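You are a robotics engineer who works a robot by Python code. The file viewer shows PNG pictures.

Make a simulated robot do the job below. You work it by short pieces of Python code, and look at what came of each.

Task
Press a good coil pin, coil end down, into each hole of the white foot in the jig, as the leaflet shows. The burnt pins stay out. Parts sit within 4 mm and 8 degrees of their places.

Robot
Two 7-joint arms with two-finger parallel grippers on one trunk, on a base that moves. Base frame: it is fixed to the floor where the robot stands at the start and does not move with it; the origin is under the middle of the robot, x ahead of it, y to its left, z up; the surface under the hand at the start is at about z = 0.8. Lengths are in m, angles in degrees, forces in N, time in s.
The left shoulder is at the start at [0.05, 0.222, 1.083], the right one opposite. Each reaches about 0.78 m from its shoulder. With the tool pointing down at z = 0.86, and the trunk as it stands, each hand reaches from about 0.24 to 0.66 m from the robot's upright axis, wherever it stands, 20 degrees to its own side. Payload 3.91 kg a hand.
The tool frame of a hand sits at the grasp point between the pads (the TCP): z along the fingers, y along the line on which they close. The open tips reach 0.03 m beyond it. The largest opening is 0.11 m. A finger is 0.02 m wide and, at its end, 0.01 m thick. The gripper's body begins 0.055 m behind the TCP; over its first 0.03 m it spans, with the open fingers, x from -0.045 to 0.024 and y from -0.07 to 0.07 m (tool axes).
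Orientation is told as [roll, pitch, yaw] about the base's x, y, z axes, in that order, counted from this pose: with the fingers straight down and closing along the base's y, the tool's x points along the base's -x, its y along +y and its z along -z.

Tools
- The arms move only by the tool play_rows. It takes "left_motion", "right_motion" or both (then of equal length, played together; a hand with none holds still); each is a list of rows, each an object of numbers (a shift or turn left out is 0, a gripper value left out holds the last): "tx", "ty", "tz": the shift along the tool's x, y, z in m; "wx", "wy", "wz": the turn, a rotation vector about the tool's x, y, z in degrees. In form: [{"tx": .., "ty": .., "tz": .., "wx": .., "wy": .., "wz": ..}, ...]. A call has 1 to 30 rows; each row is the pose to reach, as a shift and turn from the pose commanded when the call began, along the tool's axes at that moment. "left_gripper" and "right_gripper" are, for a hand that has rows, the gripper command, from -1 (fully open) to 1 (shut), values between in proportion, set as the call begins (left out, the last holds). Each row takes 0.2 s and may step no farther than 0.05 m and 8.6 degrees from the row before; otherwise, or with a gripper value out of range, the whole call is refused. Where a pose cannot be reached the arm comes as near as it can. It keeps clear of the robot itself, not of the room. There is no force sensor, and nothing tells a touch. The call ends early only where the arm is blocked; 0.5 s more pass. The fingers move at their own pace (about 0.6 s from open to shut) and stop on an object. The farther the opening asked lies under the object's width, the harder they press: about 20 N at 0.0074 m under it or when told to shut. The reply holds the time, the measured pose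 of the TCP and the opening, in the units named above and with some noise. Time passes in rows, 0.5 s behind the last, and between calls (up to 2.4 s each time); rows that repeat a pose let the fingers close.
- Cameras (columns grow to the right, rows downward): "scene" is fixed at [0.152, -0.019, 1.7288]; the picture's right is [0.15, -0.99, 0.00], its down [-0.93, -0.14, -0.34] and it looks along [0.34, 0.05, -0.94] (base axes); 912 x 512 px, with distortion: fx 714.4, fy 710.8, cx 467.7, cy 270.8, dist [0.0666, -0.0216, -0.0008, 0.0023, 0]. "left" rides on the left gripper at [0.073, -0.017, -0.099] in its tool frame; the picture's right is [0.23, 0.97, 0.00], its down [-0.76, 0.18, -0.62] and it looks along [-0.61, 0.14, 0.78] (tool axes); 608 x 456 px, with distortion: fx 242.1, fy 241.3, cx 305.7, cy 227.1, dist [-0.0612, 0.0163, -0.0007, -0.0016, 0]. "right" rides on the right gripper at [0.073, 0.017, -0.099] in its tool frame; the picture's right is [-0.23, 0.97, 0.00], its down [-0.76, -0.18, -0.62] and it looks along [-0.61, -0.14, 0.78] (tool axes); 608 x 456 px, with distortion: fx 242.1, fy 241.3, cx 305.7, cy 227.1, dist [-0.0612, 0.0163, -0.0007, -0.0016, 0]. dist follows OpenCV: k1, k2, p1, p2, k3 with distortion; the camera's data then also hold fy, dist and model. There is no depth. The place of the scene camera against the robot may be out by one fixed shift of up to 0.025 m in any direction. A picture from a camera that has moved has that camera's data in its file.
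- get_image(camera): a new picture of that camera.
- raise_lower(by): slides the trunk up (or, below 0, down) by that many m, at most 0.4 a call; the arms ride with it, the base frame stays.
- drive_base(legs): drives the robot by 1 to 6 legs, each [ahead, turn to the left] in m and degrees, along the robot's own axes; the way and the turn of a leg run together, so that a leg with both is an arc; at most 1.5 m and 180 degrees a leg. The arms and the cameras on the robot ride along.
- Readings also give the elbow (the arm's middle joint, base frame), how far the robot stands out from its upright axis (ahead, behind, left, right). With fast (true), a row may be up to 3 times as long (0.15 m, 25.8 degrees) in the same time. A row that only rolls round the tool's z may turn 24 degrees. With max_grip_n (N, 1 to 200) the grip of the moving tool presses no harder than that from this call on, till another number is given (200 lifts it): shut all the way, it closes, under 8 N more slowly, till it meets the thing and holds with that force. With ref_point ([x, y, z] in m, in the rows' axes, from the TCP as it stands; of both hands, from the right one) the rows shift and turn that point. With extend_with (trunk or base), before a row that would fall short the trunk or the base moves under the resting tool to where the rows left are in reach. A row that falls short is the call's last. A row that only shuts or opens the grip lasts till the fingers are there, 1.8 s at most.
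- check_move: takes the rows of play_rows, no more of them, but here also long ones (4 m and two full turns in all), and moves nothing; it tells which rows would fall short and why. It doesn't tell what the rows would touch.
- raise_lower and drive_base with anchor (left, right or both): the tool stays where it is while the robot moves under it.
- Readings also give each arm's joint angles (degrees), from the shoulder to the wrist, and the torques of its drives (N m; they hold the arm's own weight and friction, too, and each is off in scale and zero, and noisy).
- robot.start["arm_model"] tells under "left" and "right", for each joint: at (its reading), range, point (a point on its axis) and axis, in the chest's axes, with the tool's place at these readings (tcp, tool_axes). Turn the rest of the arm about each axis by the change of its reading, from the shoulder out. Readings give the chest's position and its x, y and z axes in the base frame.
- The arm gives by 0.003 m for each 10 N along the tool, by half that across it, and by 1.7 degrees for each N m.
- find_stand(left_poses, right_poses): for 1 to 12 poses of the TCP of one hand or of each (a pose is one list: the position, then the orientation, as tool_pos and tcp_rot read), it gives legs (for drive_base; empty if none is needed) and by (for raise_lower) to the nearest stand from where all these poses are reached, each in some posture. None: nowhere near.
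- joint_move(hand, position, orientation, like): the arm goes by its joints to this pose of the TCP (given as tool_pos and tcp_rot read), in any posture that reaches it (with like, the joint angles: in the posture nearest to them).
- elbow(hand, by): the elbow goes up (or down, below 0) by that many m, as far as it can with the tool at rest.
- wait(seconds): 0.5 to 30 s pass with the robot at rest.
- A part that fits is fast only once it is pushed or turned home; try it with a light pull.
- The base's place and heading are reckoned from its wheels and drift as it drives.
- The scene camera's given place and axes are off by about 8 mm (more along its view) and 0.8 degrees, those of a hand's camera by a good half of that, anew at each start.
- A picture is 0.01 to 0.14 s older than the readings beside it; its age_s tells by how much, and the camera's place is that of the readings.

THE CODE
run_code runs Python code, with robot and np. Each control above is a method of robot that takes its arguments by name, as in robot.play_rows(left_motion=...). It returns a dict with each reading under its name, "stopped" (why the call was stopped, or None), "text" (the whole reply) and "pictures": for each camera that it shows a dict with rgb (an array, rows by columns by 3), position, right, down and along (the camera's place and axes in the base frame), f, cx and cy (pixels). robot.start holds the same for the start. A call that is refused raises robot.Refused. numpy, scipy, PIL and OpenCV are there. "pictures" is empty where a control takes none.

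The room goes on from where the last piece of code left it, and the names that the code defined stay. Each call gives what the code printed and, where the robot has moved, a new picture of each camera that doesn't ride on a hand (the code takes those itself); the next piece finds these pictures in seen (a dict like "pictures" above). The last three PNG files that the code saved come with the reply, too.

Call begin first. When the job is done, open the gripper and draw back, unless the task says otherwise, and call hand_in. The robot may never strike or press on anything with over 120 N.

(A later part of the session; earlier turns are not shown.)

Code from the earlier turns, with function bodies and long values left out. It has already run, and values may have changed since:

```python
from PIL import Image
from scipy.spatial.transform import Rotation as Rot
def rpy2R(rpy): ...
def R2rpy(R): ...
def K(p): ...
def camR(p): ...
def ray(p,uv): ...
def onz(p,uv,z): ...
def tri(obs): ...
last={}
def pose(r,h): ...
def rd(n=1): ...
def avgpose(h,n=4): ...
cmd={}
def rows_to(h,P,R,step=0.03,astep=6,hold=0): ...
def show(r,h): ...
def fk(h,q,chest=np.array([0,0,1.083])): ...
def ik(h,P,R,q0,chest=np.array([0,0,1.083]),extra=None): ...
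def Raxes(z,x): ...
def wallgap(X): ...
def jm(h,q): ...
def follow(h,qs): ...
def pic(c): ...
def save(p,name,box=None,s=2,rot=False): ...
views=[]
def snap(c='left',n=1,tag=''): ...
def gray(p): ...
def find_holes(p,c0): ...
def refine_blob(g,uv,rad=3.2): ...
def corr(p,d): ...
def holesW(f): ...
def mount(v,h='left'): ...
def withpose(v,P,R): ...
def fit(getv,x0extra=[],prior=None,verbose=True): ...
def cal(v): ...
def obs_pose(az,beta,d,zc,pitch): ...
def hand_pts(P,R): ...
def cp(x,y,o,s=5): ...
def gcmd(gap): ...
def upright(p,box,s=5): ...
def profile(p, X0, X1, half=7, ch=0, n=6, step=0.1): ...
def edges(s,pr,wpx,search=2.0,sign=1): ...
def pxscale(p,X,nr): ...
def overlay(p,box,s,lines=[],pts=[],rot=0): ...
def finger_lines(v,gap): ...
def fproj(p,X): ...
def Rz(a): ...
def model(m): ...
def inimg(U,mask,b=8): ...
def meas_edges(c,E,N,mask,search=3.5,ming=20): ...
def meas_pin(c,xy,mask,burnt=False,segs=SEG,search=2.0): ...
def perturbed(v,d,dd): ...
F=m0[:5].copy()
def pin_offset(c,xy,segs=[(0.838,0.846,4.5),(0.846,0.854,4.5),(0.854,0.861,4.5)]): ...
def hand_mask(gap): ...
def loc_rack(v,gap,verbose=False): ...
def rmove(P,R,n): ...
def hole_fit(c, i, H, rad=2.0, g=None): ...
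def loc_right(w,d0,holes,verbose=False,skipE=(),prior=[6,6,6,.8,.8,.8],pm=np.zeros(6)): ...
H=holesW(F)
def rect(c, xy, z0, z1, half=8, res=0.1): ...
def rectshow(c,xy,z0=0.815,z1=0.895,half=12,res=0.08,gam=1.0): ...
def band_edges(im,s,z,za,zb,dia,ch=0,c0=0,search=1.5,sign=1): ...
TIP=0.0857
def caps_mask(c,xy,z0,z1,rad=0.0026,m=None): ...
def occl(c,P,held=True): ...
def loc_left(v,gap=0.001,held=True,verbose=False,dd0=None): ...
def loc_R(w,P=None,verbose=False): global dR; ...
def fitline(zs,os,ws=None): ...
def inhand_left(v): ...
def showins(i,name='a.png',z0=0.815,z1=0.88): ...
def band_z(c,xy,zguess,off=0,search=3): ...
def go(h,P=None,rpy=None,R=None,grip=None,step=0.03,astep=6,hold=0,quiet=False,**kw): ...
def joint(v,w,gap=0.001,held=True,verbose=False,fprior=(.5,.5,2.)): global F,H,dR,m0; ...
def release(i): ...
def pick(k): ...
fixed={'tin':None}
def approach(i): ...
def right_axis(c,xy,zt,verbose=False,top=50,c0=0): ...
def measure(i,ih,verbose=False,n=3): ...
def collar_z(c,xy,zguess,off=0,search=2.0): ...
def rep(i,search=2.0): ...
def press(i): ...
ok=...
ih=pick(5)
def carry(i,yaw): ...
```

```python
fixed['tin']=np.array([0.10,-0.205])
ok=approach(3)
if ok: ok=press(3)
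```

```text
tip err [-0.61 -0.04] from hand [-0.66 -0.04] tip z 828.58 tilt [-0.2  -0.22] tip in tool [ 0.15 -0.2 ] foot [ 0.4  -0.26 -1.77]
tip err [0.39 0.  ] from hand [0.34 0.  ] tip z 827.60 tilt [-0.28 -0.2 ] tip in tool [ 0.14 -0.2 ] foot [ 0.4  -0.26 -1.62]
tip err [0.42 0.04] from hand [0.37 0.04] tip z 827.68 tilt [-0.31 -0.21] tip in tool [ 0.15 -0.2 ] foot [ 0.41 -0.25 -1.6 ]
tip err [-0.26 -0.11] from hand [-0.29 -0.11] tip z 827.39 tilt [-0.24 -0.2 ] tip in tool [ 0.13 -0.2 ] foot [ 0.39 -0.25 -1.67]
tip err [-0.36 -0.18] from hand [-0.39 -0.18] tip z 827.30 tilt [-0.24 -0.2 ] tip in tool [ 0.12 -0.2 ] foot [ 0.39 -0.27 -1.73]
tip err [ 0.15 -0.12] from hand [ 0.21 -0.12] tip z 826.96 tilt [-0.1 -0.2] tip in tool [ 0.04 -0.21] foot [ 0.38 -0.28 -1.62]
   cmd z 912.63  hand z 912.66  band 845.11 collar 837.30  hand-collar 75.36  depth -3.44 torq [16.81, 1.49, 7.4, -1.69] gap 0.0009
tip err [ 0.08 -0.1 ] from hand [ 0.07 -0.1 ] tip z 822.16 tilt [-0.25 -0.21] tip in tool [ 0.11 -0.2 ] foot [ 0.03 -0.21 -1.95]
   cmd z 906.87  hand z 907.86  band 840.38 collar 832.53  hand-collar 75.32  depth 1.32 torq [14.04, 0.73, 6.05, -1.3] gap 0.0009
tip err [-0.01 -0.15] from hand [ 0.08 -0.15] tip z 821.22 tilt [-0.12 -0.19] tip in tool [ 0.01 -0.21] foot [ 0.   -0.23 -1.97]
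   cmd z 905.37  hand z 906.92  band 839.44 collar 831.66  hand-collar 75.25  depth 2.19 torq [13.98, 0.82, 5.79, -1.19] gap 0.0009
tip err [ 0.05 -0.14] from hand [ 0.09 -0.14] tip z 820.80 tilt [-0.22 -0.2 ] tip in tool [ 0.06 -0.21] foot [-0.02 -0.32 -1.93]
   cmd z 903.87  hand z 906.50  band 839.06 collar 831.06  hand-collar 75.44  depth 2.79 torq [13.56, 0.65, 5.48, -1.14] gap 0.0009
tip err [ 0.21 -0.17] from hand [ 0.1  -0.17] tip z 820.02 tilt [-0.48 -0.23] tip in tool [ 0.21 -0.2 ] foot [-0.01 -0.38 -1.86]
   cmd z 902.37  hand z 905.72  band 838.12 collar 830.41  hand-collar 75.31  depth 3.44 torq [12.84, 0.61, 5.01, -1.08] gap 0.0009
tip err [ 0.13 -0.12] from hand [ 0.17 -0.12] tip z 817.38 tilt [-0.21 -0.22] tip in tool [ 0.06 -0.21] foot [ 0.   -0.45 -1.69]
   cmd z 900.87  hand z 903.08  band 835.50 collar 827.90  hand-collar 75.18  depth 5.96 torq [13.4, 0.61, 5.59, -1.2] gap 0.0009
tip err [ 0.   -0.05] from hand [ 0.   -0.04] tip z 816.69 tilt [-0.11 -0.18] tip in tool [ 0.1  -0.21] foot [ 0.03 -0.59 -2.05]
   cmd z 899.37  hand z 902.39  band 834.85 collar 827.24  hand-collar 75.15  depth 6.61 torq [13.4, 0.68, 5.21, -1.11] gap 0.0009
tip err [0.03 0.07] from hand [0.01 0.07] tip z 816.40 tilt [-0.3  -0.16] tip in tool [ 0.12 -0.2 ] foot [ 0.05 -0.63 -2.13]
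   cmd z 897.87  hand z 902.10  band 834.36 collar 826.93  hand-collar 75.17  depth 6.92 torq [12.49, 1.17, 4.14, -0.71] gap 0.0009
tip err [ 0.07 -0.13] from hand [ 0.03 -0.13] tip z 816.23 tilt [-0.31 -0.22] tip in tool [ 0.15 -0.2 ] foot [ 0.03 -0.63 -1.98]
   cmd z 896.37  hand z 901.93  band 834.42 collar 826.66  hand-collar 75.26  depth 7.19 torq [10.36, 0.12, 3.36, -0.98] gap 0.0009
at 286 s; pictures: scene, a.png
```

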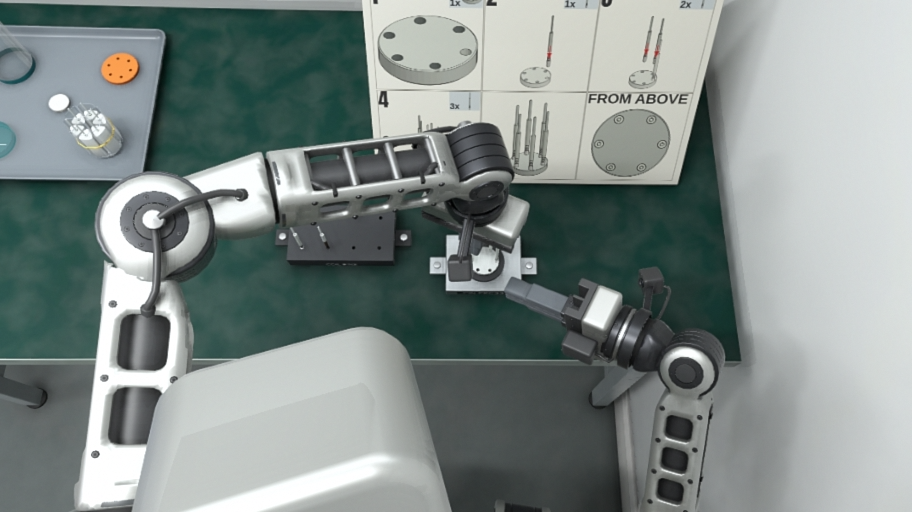

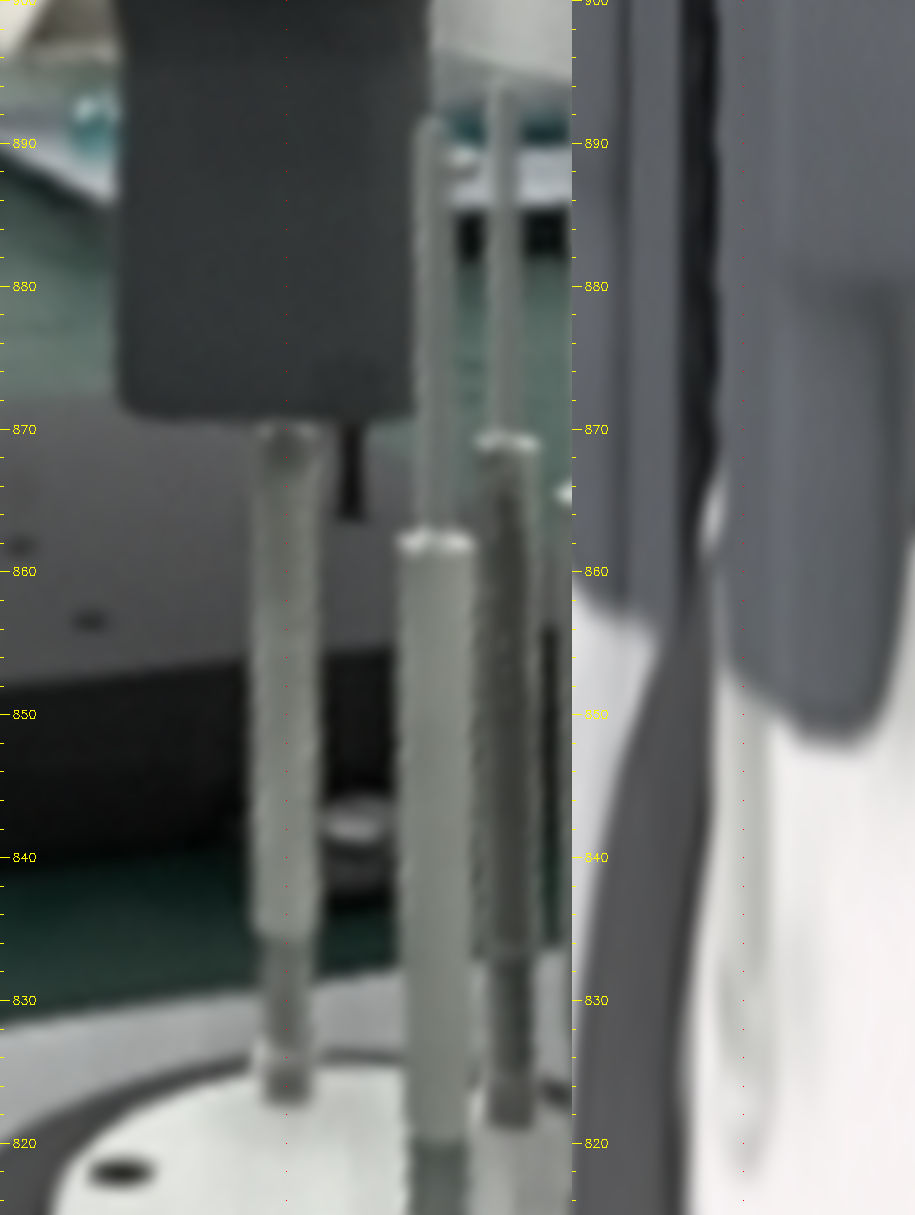

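```python
release(3);fixed['tin']=None
ih=pick(4)
```

```text
left t 290.9 pos [0.4759, 0.0165, 0.9454] rot [0.0, 0.0, -15.1] gap 0.0108 elb [0.3305, 0.2653, 1.1707] q [108.7, 11.7, -106.8, 79.4, 110.6, -81.4, 48.5] stop None out [0.524, 0.293, 0.331, 0.31]
 dd [-0.12 -0.69  0.08  0.03  0.01 -0.04] foot shift [ 0.04 -0.6  -2.07] nE 29 25 resE 0.19 0.05 
  holesL [4, 5] [ 0.01 -0.04  0.02 -0.03] holesR [4, 5] [-0.02 -0.02 -0.05 -0.05]
 pin 0 off -0.02 tilt -0.38 band 834.94
 pin 1 off -0.09 tilt -0.45 band 834.71
code45:3: RuntimeWarning: Mean of empty slice.
  im,s,z,h=rect(c,xy,0.815,0.90);pr=im[:,np.abs(s-off)<1.0].mean((1,2));g=np.gradient(pr,z)
numpy/_core/_methods.py:136: RuntimeWarning: invalid value encountered in divide
  ret = um.true_divide(
 pin 2 off nan tilt nan band nan
 pin 3 off 0.05 tilt -0.26 band 834.58
n 16 4 dd [-0.74  0.16  0.1  -0.1  -0.16 -0.  ] sd [0.13 0.09 0.45 0.09 0.13 0.04]
 off [ 0.8   0.26 -0.  ]
 off [ 0.61  0.14 -0.  ]
 off [-0.21 -0.97  0.  ]
 off [-0.34 -0.03 -0.  ]
left t 303.0 pos [0.5013, 0.2478, 0.9238] rot [-0.3, -0.2, 9.0] gap 0.0007 elb [0.2653, 0.4152, 1.1575] q [111.3, 43.3, -115.6, 86.9, 106.1, -80.2, 47.8] stop None out [0.549, 0.293, 0.485, 0.31]
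 in hand (left): off 0.3 tilt deg 0.15 [0.29 0.31 0.3  0.34 0.36 0.39 0.4  0.38 0.35 0.32]
at 303 s; pictures: scene, b.png, a.png
```

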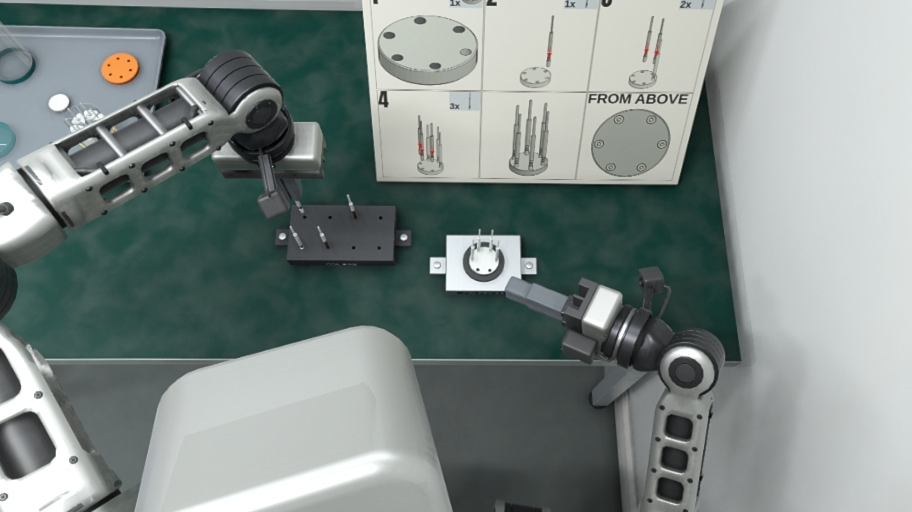

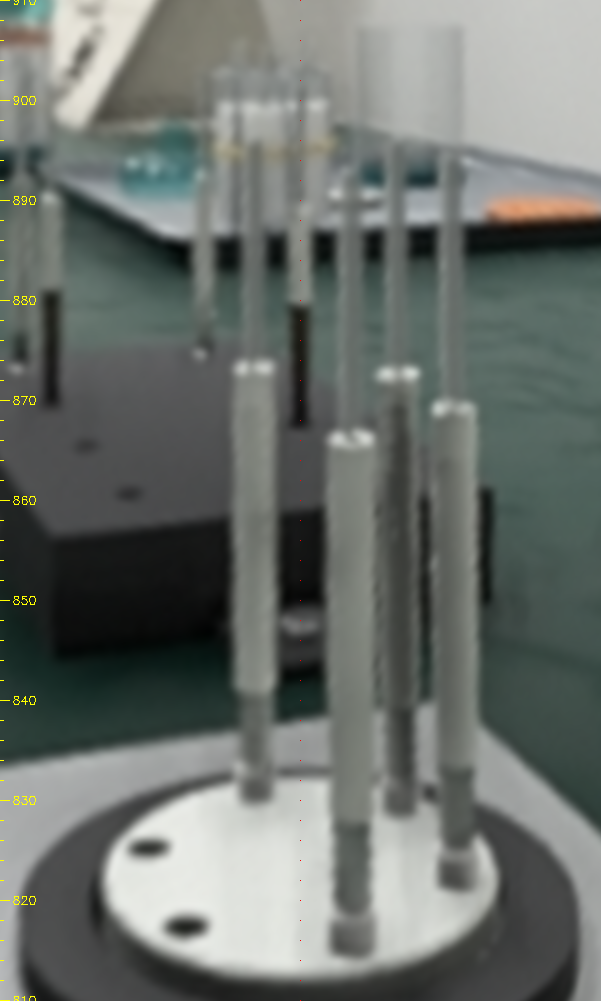

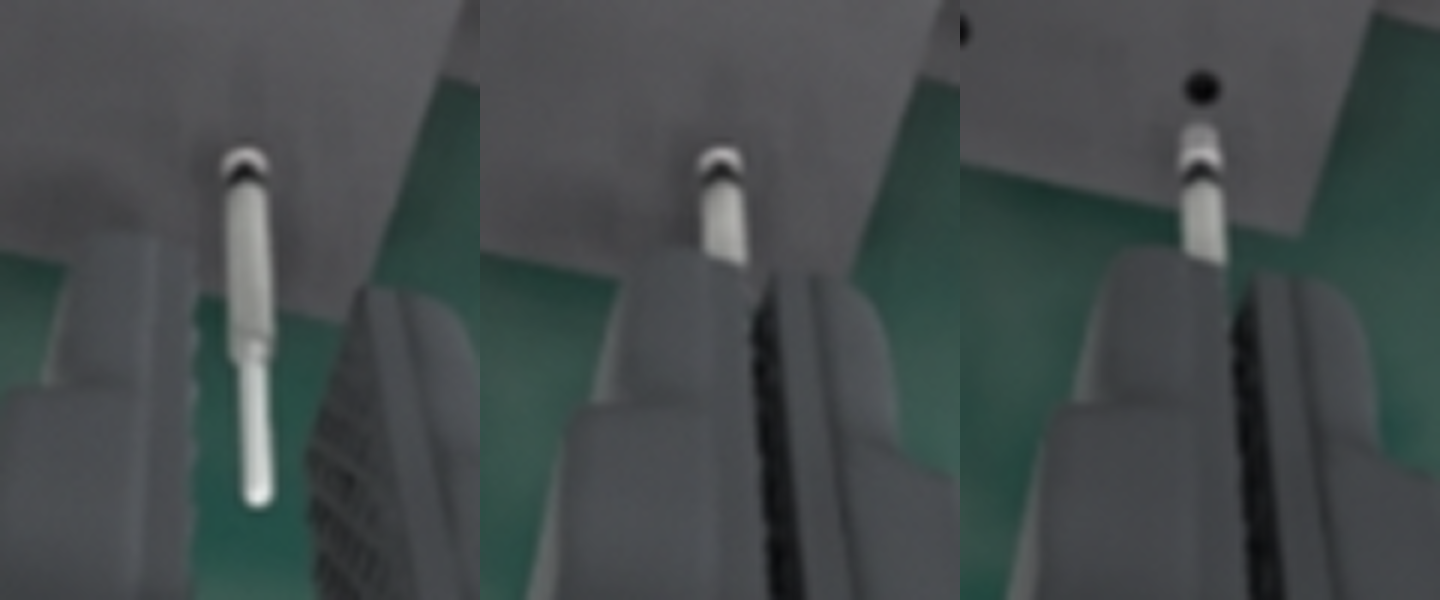

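```python
e=carry(4,15)
save(views[-2],'b.png',(130,0,480,280),4)
```

```text
left t 308.5 pos [0.4626, 0.0061, 0.9334] rot [-0.1, -0.1, 15.0] gap 0.0007 elb [0.3286, 0.2578, 1.1818] q [110.7, 10.1, -110.9, 82.3, 113.1, -76.8, 80.7] stop None out [0.51, 0.293, 0.323, 0.31]
 dd [-0.39 -0.43 -0.44  0.05 -0.05  0.03] foot shift [ 0.05 -0.55 -2.16] nE 24 25 resE 0.18 0.04 
  holesL [4, 5] [ 0.03 -0.21  0.   -0.27] holesR [4, 5] [-0.08 -0.07 -0.   -0.02]
 right: off -0.01 tilt deg -0.07 n 12 [(2, -0.02), (4, -0.03), (6, -0.02), (8, 0.0), (10, 0.02), (14, -0.02), (16, 0.0), (22, -0.03), (24, -0.04), (26, -0.09), (28, -0.09), (40, -0.03)]
tip err [-0.07 -0.62] from hand [-0.19 -0.69] tip z 845.87 tilt [-0.1  -0.25] tip in tool [ 0.27 -0.19] foot [ 0.05 -0.55 -2.16]
 dd [ 0.69  0.53 -0.73  0.02 -0.04  0.06] foot shift [-0.   -0.58 -2.05] nE 23 24 resE 0.19 0.05 
  holesL [5] [ 0.01 -0.24] holesR [4, 5] [-0.05 -0.06 -0.02 -0.06]
 right: off 1.0 tilt deg -0.01 n 18 [(2, 0.99), (4, 0.99), (6, 1.02), (8, 1.03), (14, 1.0), (16, 0.98), (18, 1.01), (22, 0.99), (24, 1.0), (26, 0.99), (28, 1.01), (30, 1.01), (32, 0.97), (34, 0.97), (36, 1.0), (38, 1.02), (40, 1.02), (42, 0.98)]
tip err [1.09 0.71] from hand [1.   0.66] tip z 832.57 tilt [-0.03 -0.19] tip in tool [ 0.25 -0.2 ] foot [-0.   -0.58 -2.05]
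   cmd z 919.00  hand z 918.27  band 851.36 collar 843.38  hand-collar 74.89  depth -9.53 torq [16.25, 1.37, 7.16, -2.04] gap 0.0007
tins [ 0.2705 -0.1851] [ 0.2454 -0.2007]
at 310 s; pictures: scene, a.png, b.png
```

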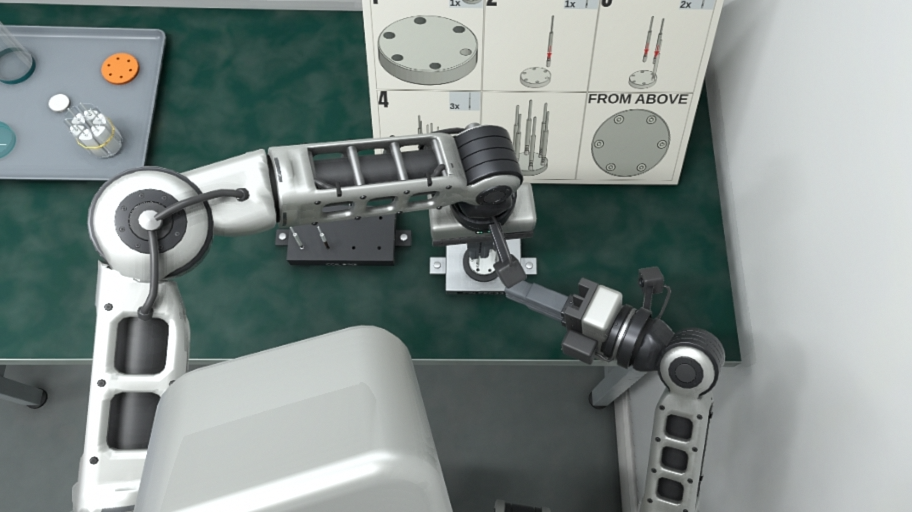

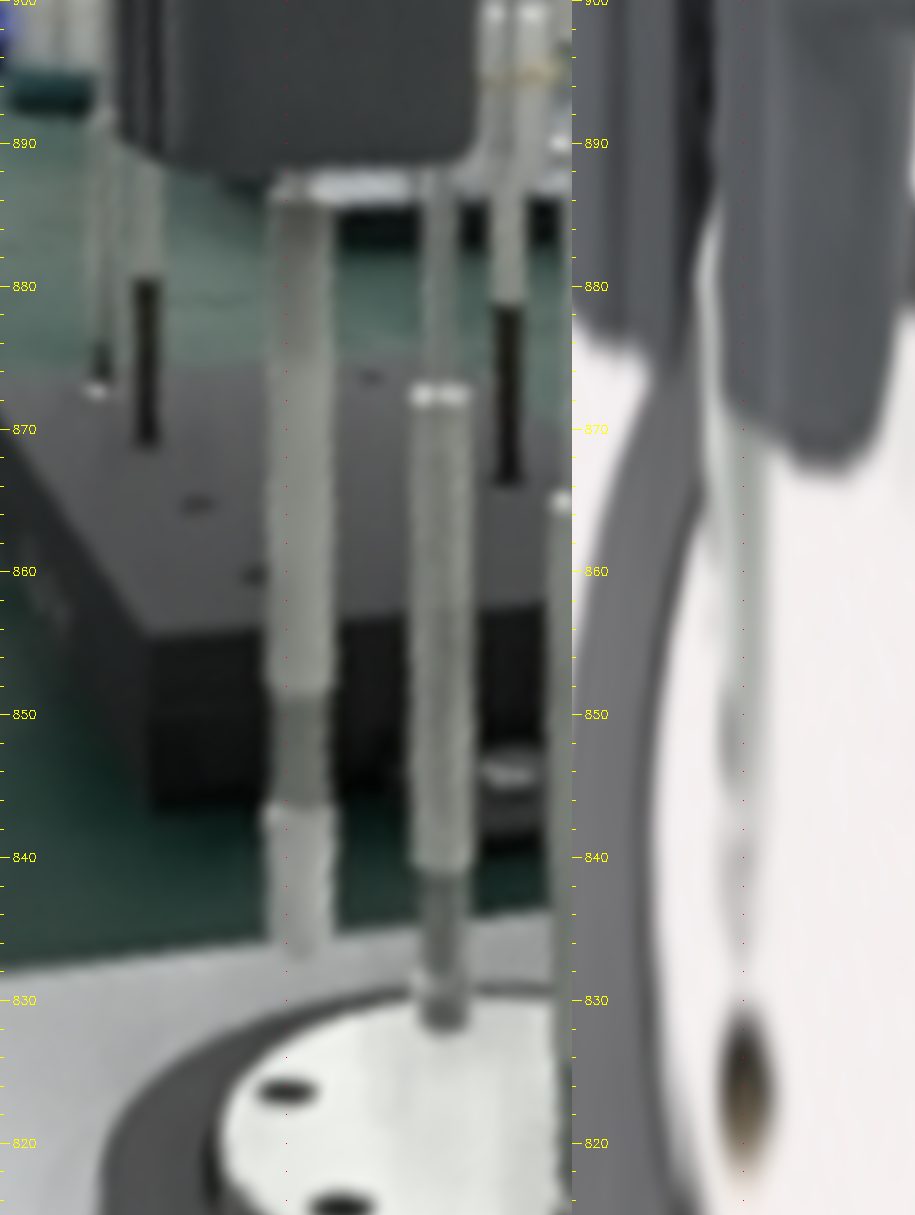

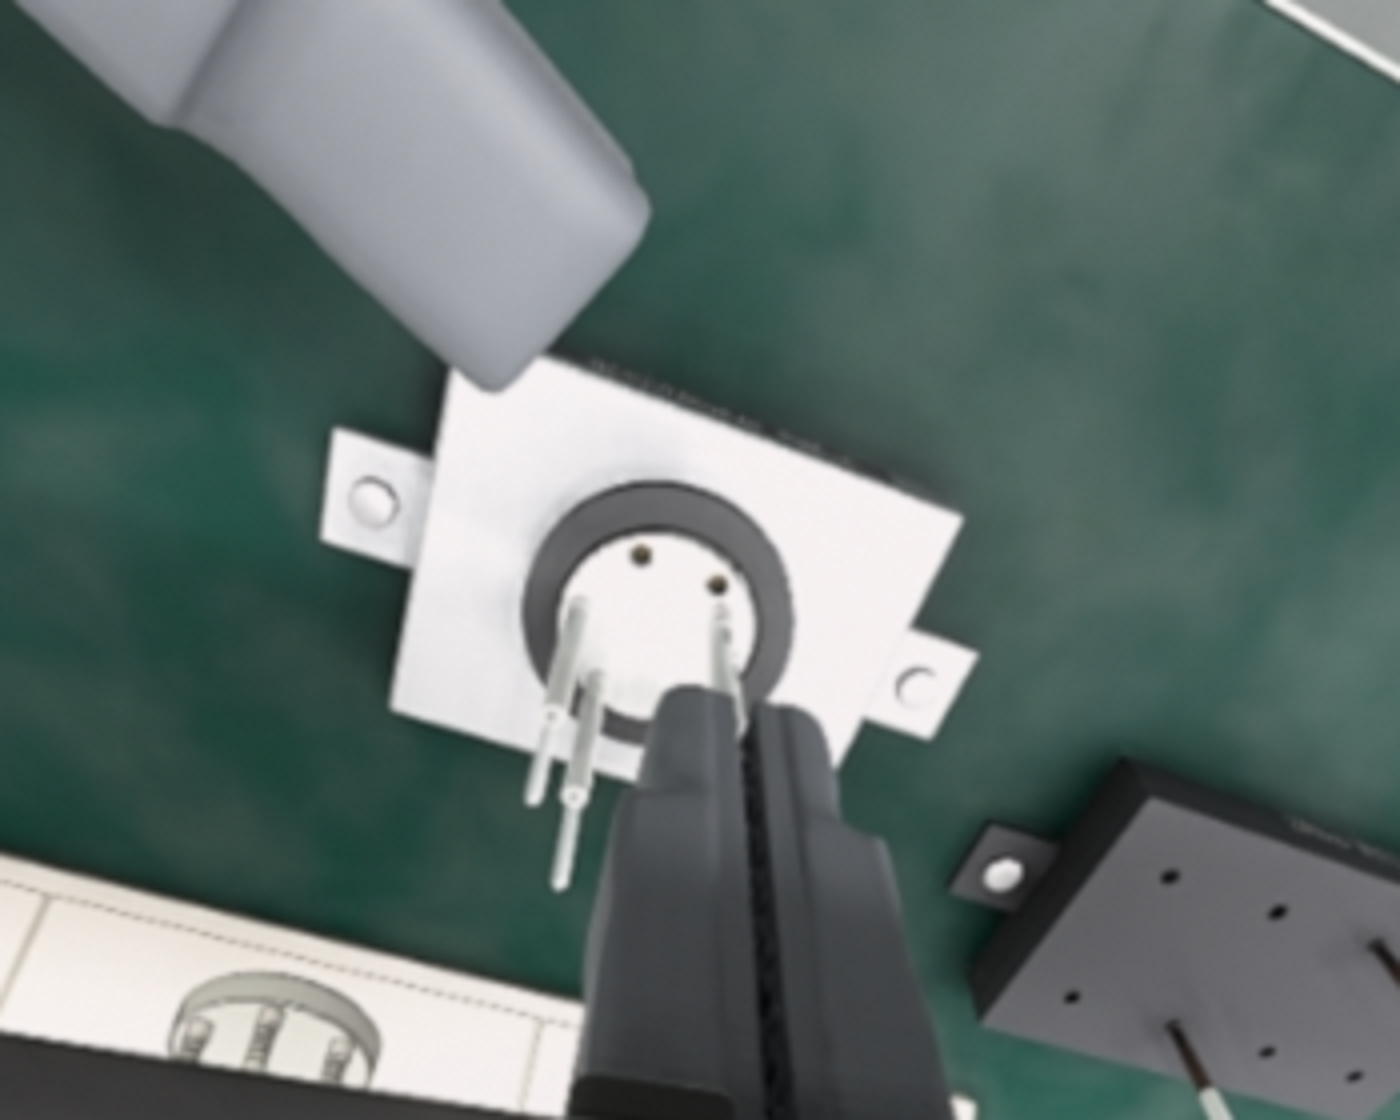

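```python
fixed['tin']=np.array([0.26,-0.19])
ok=approach(4)
if ok: ok=press(4)
```

```text
tip err [0.19 0.32] from hand [0.18 0.31] tip z 828.14 tilt [-0.02 -0.19] tip in tool [ 0.27 -0.18] foot [ 0.01 -0.61 -2.25]
tip err [0.24 0.36] from hand [0.2  0.34] tip z 828.20 tilt [-0.05 -0.21] tip in tool [ 0.3  -0.17] foot [ 0.03 -0.61 -2.28]
tip err [ 0.31 -0.65] from hand [ 0.3  -0.66] tip z 827.18 tilt [-0.02 -0.16] tip in tool [ 0.28 -0.18] foot [ 0.04 -0.63 -2.3 ]
tip err [-0.6  -0.81] from hand [-0.64 -0.83] tip z 827.21 tilt [-0.1  -0.23] tip in tool [ 0.3  -0.17] foot [ 0.05 -0.61 -2.32]
tip err [0.16 0.33] from hand [0.11 0.3 ] tip z 826.18 tilt [ 0.02 -0.14] tip in tool [ 0.31 -0.16] foot [ 0.09 -0.62 -2.54]
tip err [0.19 0.38] from hand [0.11 0.34] tip z 827.25 tilt [-0.03 -0.16] tip in tool [ 0.34 -0.14] foot [ 0.09 -0.64 -2.59]
tip err [-0.74  0.26] from hand [-0.84  0.2 ] tip z 827.23 tilt [-0.09 -0.18] tip in tool [ 0.36 -0.13] foot [ 0.1  -0.66 -2.52]
tip err [0.23 0.41] from hand [0.15 0.36] tip z 827.28 tilt [-0.01 -0.16] tip in tool [ 0.34 -0.14] foot [ 0.09 -0.64 -2.52]
   cmd z 912.73  hand z 912.98  band 845.93 collar 838.07  hand-collar 74.91  depth -4.21 torq [15.93, 1.09, 7.19, -1.99] gap 0.0007
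not aligned
at 319 s; pictures: scene
```

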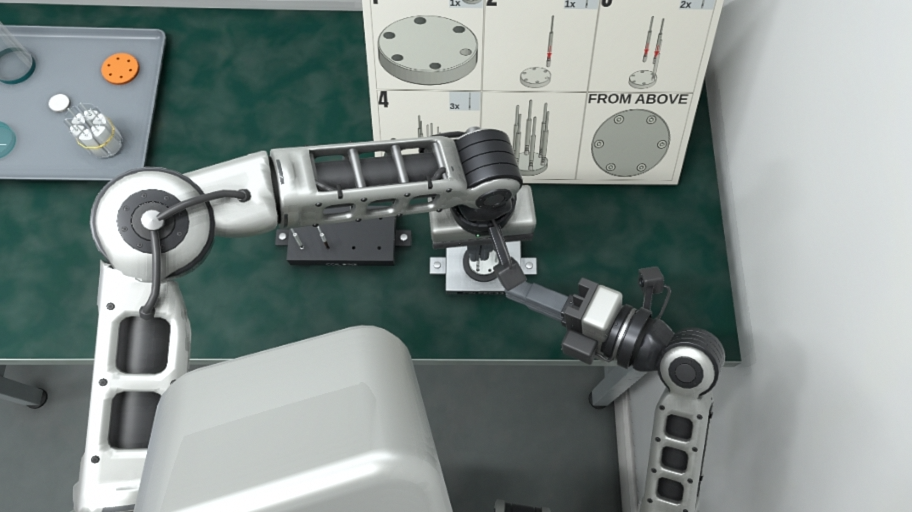

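```python
def enter(i):
    e=last['e']
    go('left',cmd['left'][0]-np.r_[0.3*e/1000,last['tipz']-0.8212],step=0.0007,hold=2,quiet=True);e=measure(i,ih);zb=rep(i);showins(i,z1=.9)
    return np.linalg.norm(e)<0.45 and F[2]-(zb-18.3)>0.4
ok=enter(4);print(ok)
if ok: showins(4,'b.png',z1=.9);ok=press(4)
```

```text
tip err [ 0.34 -0.01] from hand [ 0.31 -0.03] tip z 822.04 tilt [-0.11 -0.2 ] tip in tool [ 0.29 -0.17] foot [-0.16 -0.25 -1.11]
   cmd z 906.65  hand z 907.74  band 840.49 collar 832.26  hand-collar 75.48  depth 1.59 torq [14.16, 1.08, 5.86, -1.14] gap 0.0007
True
tip err [0.26 0.02] from hand [0.35 0.08] tip z 821.46 tilt [ 0.12 -0.14] tip in tool [ 0.17 -0.25] foot [-0.24 -0.52 -0.94]
   cmd z 905.15  hand z 907.16  band 840.07 collar 831.74  hand-collar 75.41  depth 2.11 torq [13.66, 0.81, 5.72, -1.64] gap 0.0007
tip err [ 0.29 -0.11] from hand [ 0.38 -0.06] tip z 820.49 tilt [ 0.08 -0.19] tip in tool [ 0.18 -0.24] foot [-0.21 -0.57 -0.87]
   cmd z 903.65  hand z 906.19  band 838.78 collar 830.91  hand-collar 75.28  depth 2.94 torq [12.92, 0.65, 5.23, -1.46] gap 0.0007
tip err [ 0.31 -0.04] from hand [ 0.34 -0.02] tip z 820.06 tilt [-0.01 -0.21] tip in tool [ 0.23 -0.21] foot [-0.15 -0.61 -0.71]
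   cmd z 902.15  hand z 905.76  band 838.37 collar 830.35  hand-collar 75.40  depth 3.50 torq [12.59, 0.65, 5.05, -1.43] gap 0.0007
tip err [ 0.26 -0.  ] from hand [0.33 0.05] tip z 817.01 tilt [ 0.1  -0.14] tip in tool [ 0.19 -0.24] foot [-0.13 -0.59 -0.43]
   cmd z 900.65  hand z 902.71  band 835.43 collar 827.37  hand-collar 75.34  depth 6.49 torq [13.1, 0.97, 5.39, -1.42] gap 0.0007
tip err [0.06 0.12] from hand [0.05 0.12] tip z 816.38 tilt [-0.13 -0.22] tip in tool [ 0.27 -0.19] foot [ 0.13 -0.74 -1.03]
   cmd z 899.15  hand z 902.08  band 834.89 collar 826.74  hand-collar 75.34  depth 7.11 torq [11.49, 1.37, 4.21, -1.09] gap 0.0007
tip err [-0.08 -0.25] from hand [ 0.05 -0.16] tip z 816.34 tilt [ 0.03 -0.19] tip in tool [ 0.13 -0.28] foot [ 0.18 -0.76 -1.16]
   cmd z 897.65  hand z 902.04  band 834.91 collar 826.59  hand-collar 75.44  depth 7.26 torq [10.86, 0.35, 3.63, -1.27] gap 0.0007
at 328 s; pictures: scene, b.png, a.png
```

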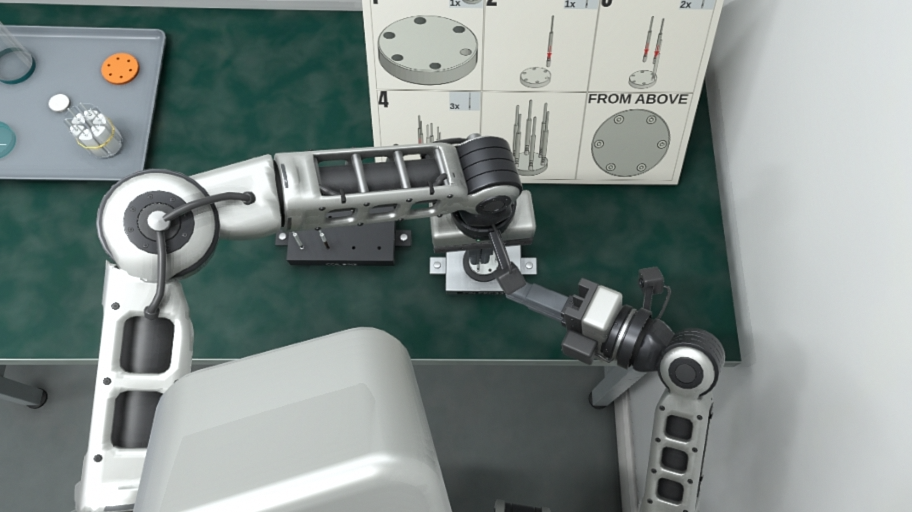

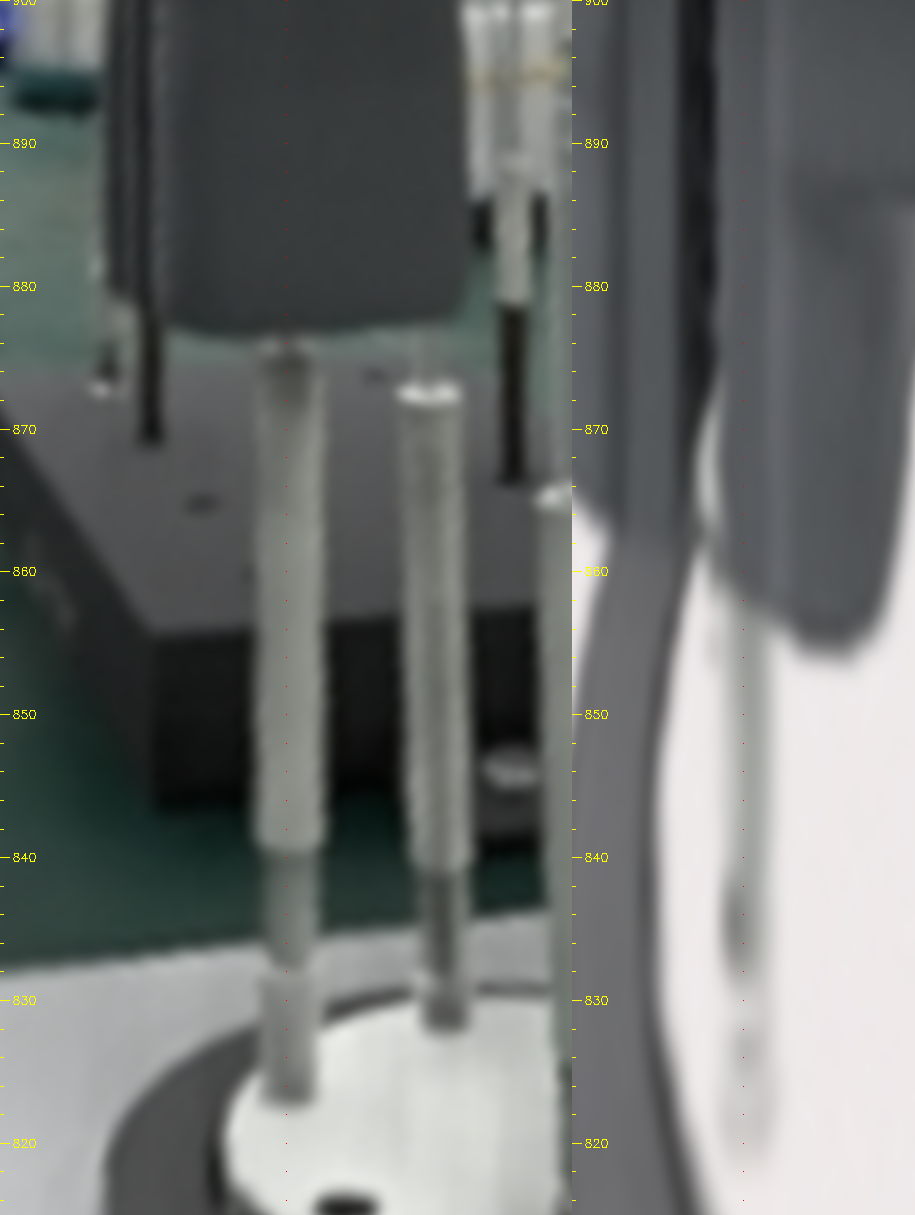

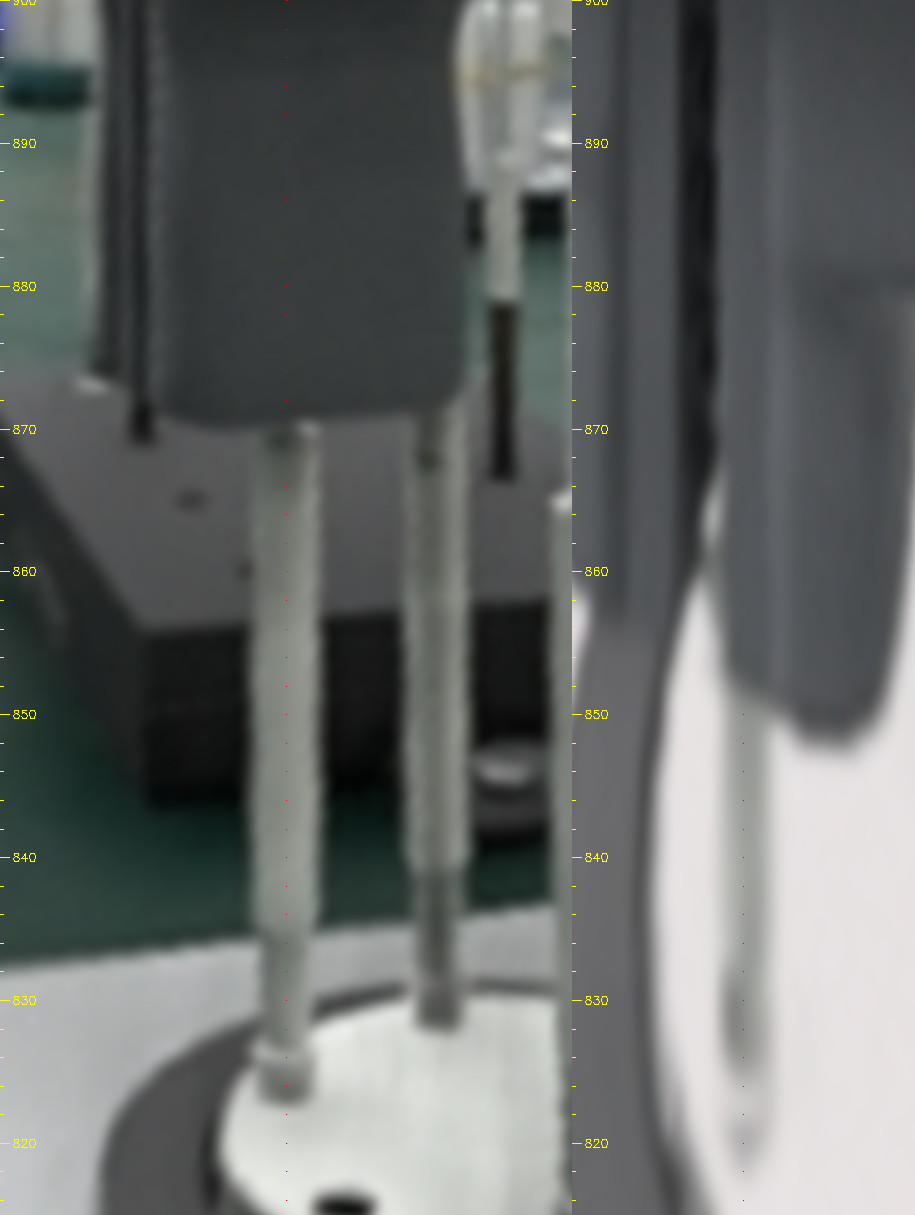

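```python
import warnings;warnings.filterwarnings('ignore')
release(4);fixed['tin']=None
ih=pick(0)
```

```text
left t 333.0 pos [0.4633, 0.0075, 0.9467] rot [-0.2, -0.1, 15.1] gap 0.011 elb [0.3275, 0.2575, 1.1848] q [111.8, 10.4, -109.8, 82.0, 113.8, -78.5, 80.5] stop None out [0.51, 0.293, 0.324, 0.31]
 dd [ 0.02  0.25  0.2   0.01 -0.04  0.04] foot shift [ 0.16 -0.64 -1.37] nE 22 22 resE 0.2 0.04 
  holesL [5] [ 0.08 -0.28] holesR [5] [-0.03 -0.08]
 pin 0 off -0.02 tilt -0.08 band 835.00
 pin 1 off -0.17 tilt -0.34 band 834.81
 pin 2 off nan tilt nan band nan
 pin 3 off -0.02 tilt -0.50 band 834.54
 pin 4 off -0.00 tilt -0.17 band 834.55
n 10 9 dd [-0.96  0.05 -0.95  0.1   0.01 -0.01] sd [0.17 0.11 0.51 0.11 0.09 0.06]
 off [ 0.22 -0.9  -0.39]
 off [ 0.04  0.26 -0.41]
left t 343.8 pos [0.4585, 0.2444, 0.9237] rot [0.1, 0.0, 9.0] gap 0.001 elb [0.2466, 0.4303, 1.163] q [114.5, 48.2, -117.4, 99.1, 104.7, -79.4, 54.7] stop None out [0.507, 0.293, 0.504, 0.31]
 in hand (left): off 0.19 tilt deg 0.23 [0.21 0.22 0.15 0.29 0.28 0.26 0.27 0.29 0.32 0.35]
at 344 s; pictures: scene, b.png, a.png
```

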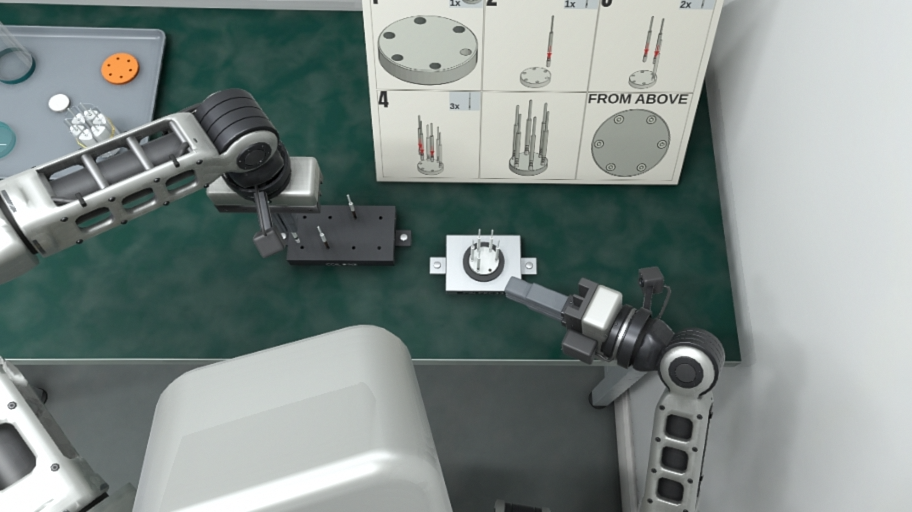

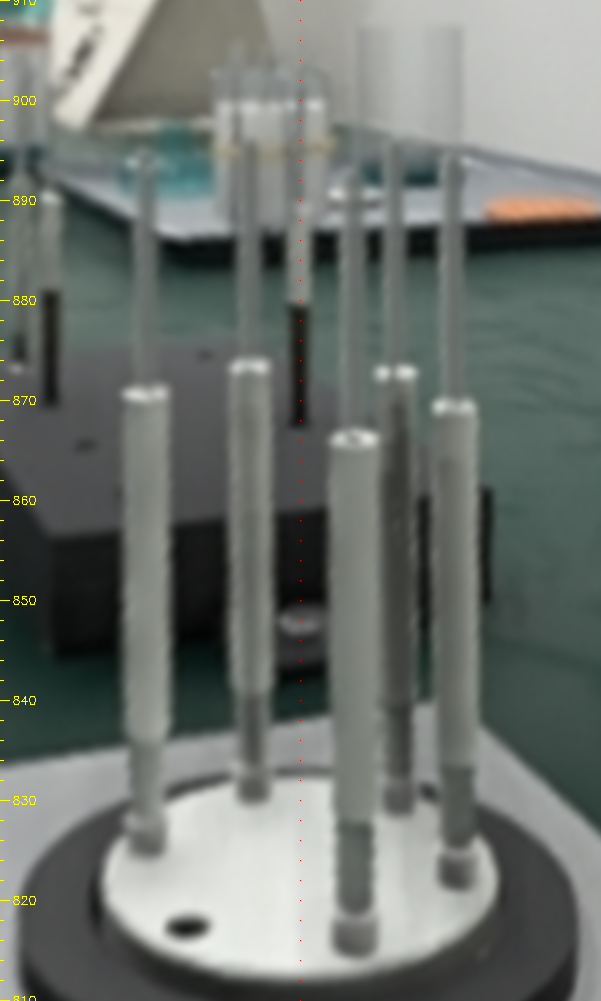

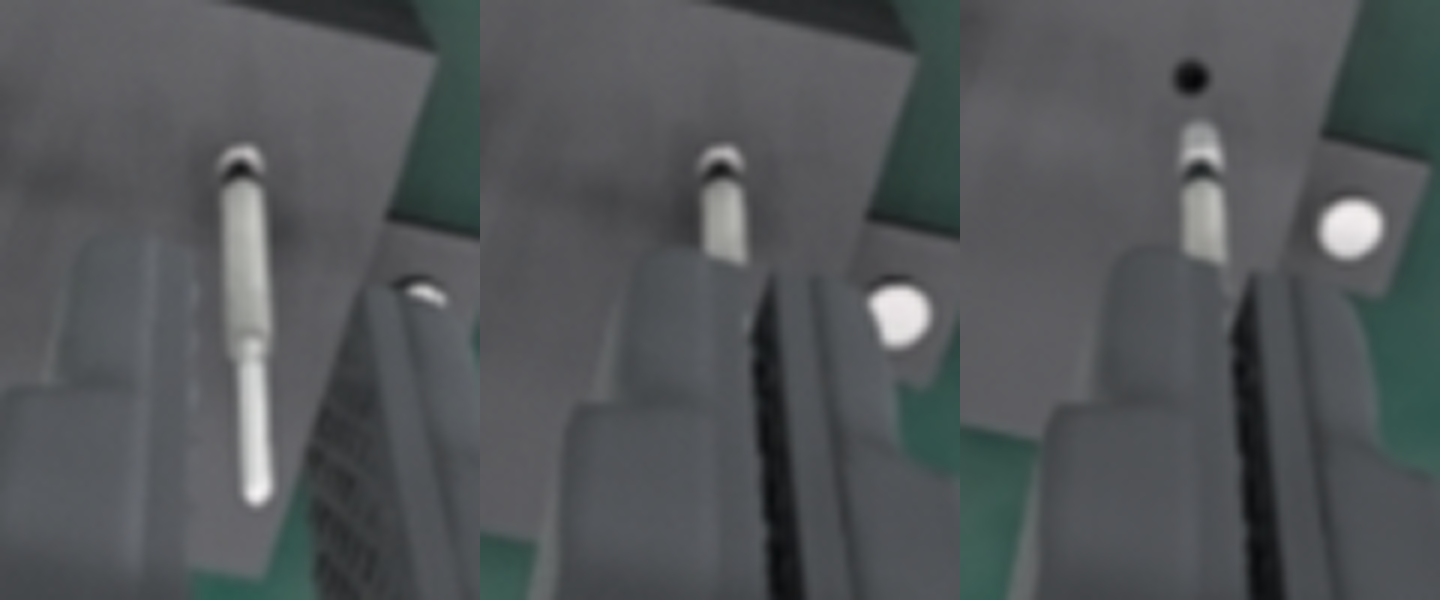

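```python
def inhand_both(xy,verbose=True):
    v=snap('left',3,'ins');w=snap('right',3,'ins')
    cL,cR,dd=joint(v,w,verbose=verbose,fprior=(.3,.3,1.));P=v['cmd'][0]+dd[:3]/1000
    Rt=Rot.from_rotvec(np.radians(dd[3:])).as_matrix();tipT=P+Rt@np.array([0,0,-TIP])
    d=tipT-cL['position'];hL=np.array([d[1],-d[0]]);hL/=np.linalg.norm(hL)
    x,hR=right_axis(cR,tipT[:2],tipT[2]*1000,verbose,c0=0)
    tin=np.linalg.solve(np.array([hL,hR[:2]]),[ih[0],x[0]]);print('tin',tin)
    Image.fromarray(rectshow(cR,tipT[:2],.815,.91,25,.09)).save('b.png');return tin
yaw=-52.4
P=cmd['left'][0]
go('left',[P[0],P[1],0.997],step=0.025,quiet=True)
spot=np.array([0.512,-0.022])
go('left',[*spot,0.997],rpy=[0,0,yaw],step=0.025,hold=1,quiet=True)
go('left',[*spot,0.935],step=0.012,hold=3)
t1=inhand_both(spot)
go('left',[*spot,0.997],step=0.02,quiet=True)
go('left',[H[5,0],H[5,1],0.997],step=0.02,hold=1,quiet=True)
fixed['tin']=t1
go('left',[H[5,0],H[5,1],0.934],step=0.012,hold=3)
e=measure(5,ih,True);showins(5,z1=.91)
```

```text
left t 349.6 pos [0.5106, -0.0195, 0.9342] rot [0.1, -0.2, -52.4] gap 0.001 elb [0.3423, 0.2105, 1.1458] q [103.6, 1.8, -104.7, 62.1, 108.6, -84.0, 5.3] stop None out [0.57, 0.293, 0.293, 0.31]
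 dd [ 0.47  0.83 -0.41  0.17  0.09  0.02] foot shift [ 0.08 -0.44 -0.69] nE 31 22 resE 0.24 0.06 
  holesL [5] [ 0.07 -0.08] holesR [5] [-0.04 -0.07]
 right: off -0.36 tilt deg -0.37 n 11 [(18, -0.5), (22, -0.51), (30, -0.31), (36, -0.57), (38, -0.54), (40, -0.58), (42, -0.68), (44, -0.66), (46, -0.67), (48, -0.68), (50, -0.69)]
tin [-0.3827  0.0343]
left t 353.7 pos [0.4651, -0.0077, 0.9343] rot [0.1, -0.2, -52.4] gap 0.001 elb [0.3374, 0.2463, 1.1662] q [107.3, 8.7, -105.9, 79.7, 109.3, -80.5, 14.7] stop None out [0.524, 0.293, 0.314, 0.31]
 dd [-0.11  0.83  0.03 -0.01 -0.05  0.04] foot shift [ 0.1  -0.63 -0.96] nE 27 22 resE 0.22 0.05 
  holesL [5] [-0.03 -0.12] holesR [5] [ 0.   -0.06]
 right: off -0.3 tilt deg -0.51 n 11 [(6, -0.35), (8, -0.36), (10, -0.38), (14, -0.69), (16, -0.67), (18, -0.6), (22, -0.47), (24, -0.54), (40, -0.56), (42, -0.46), (50, -0.77)]
tip err [-0.19  0.84] from hand [-0.39  0.99] tip z 848.33 tilt [-0.5   0.05] tip in tool [-0.18 -0.11] foot [ 0.1  -0.63 -0.96]
at 354 s; pictures: scene, b.png, a.png
```

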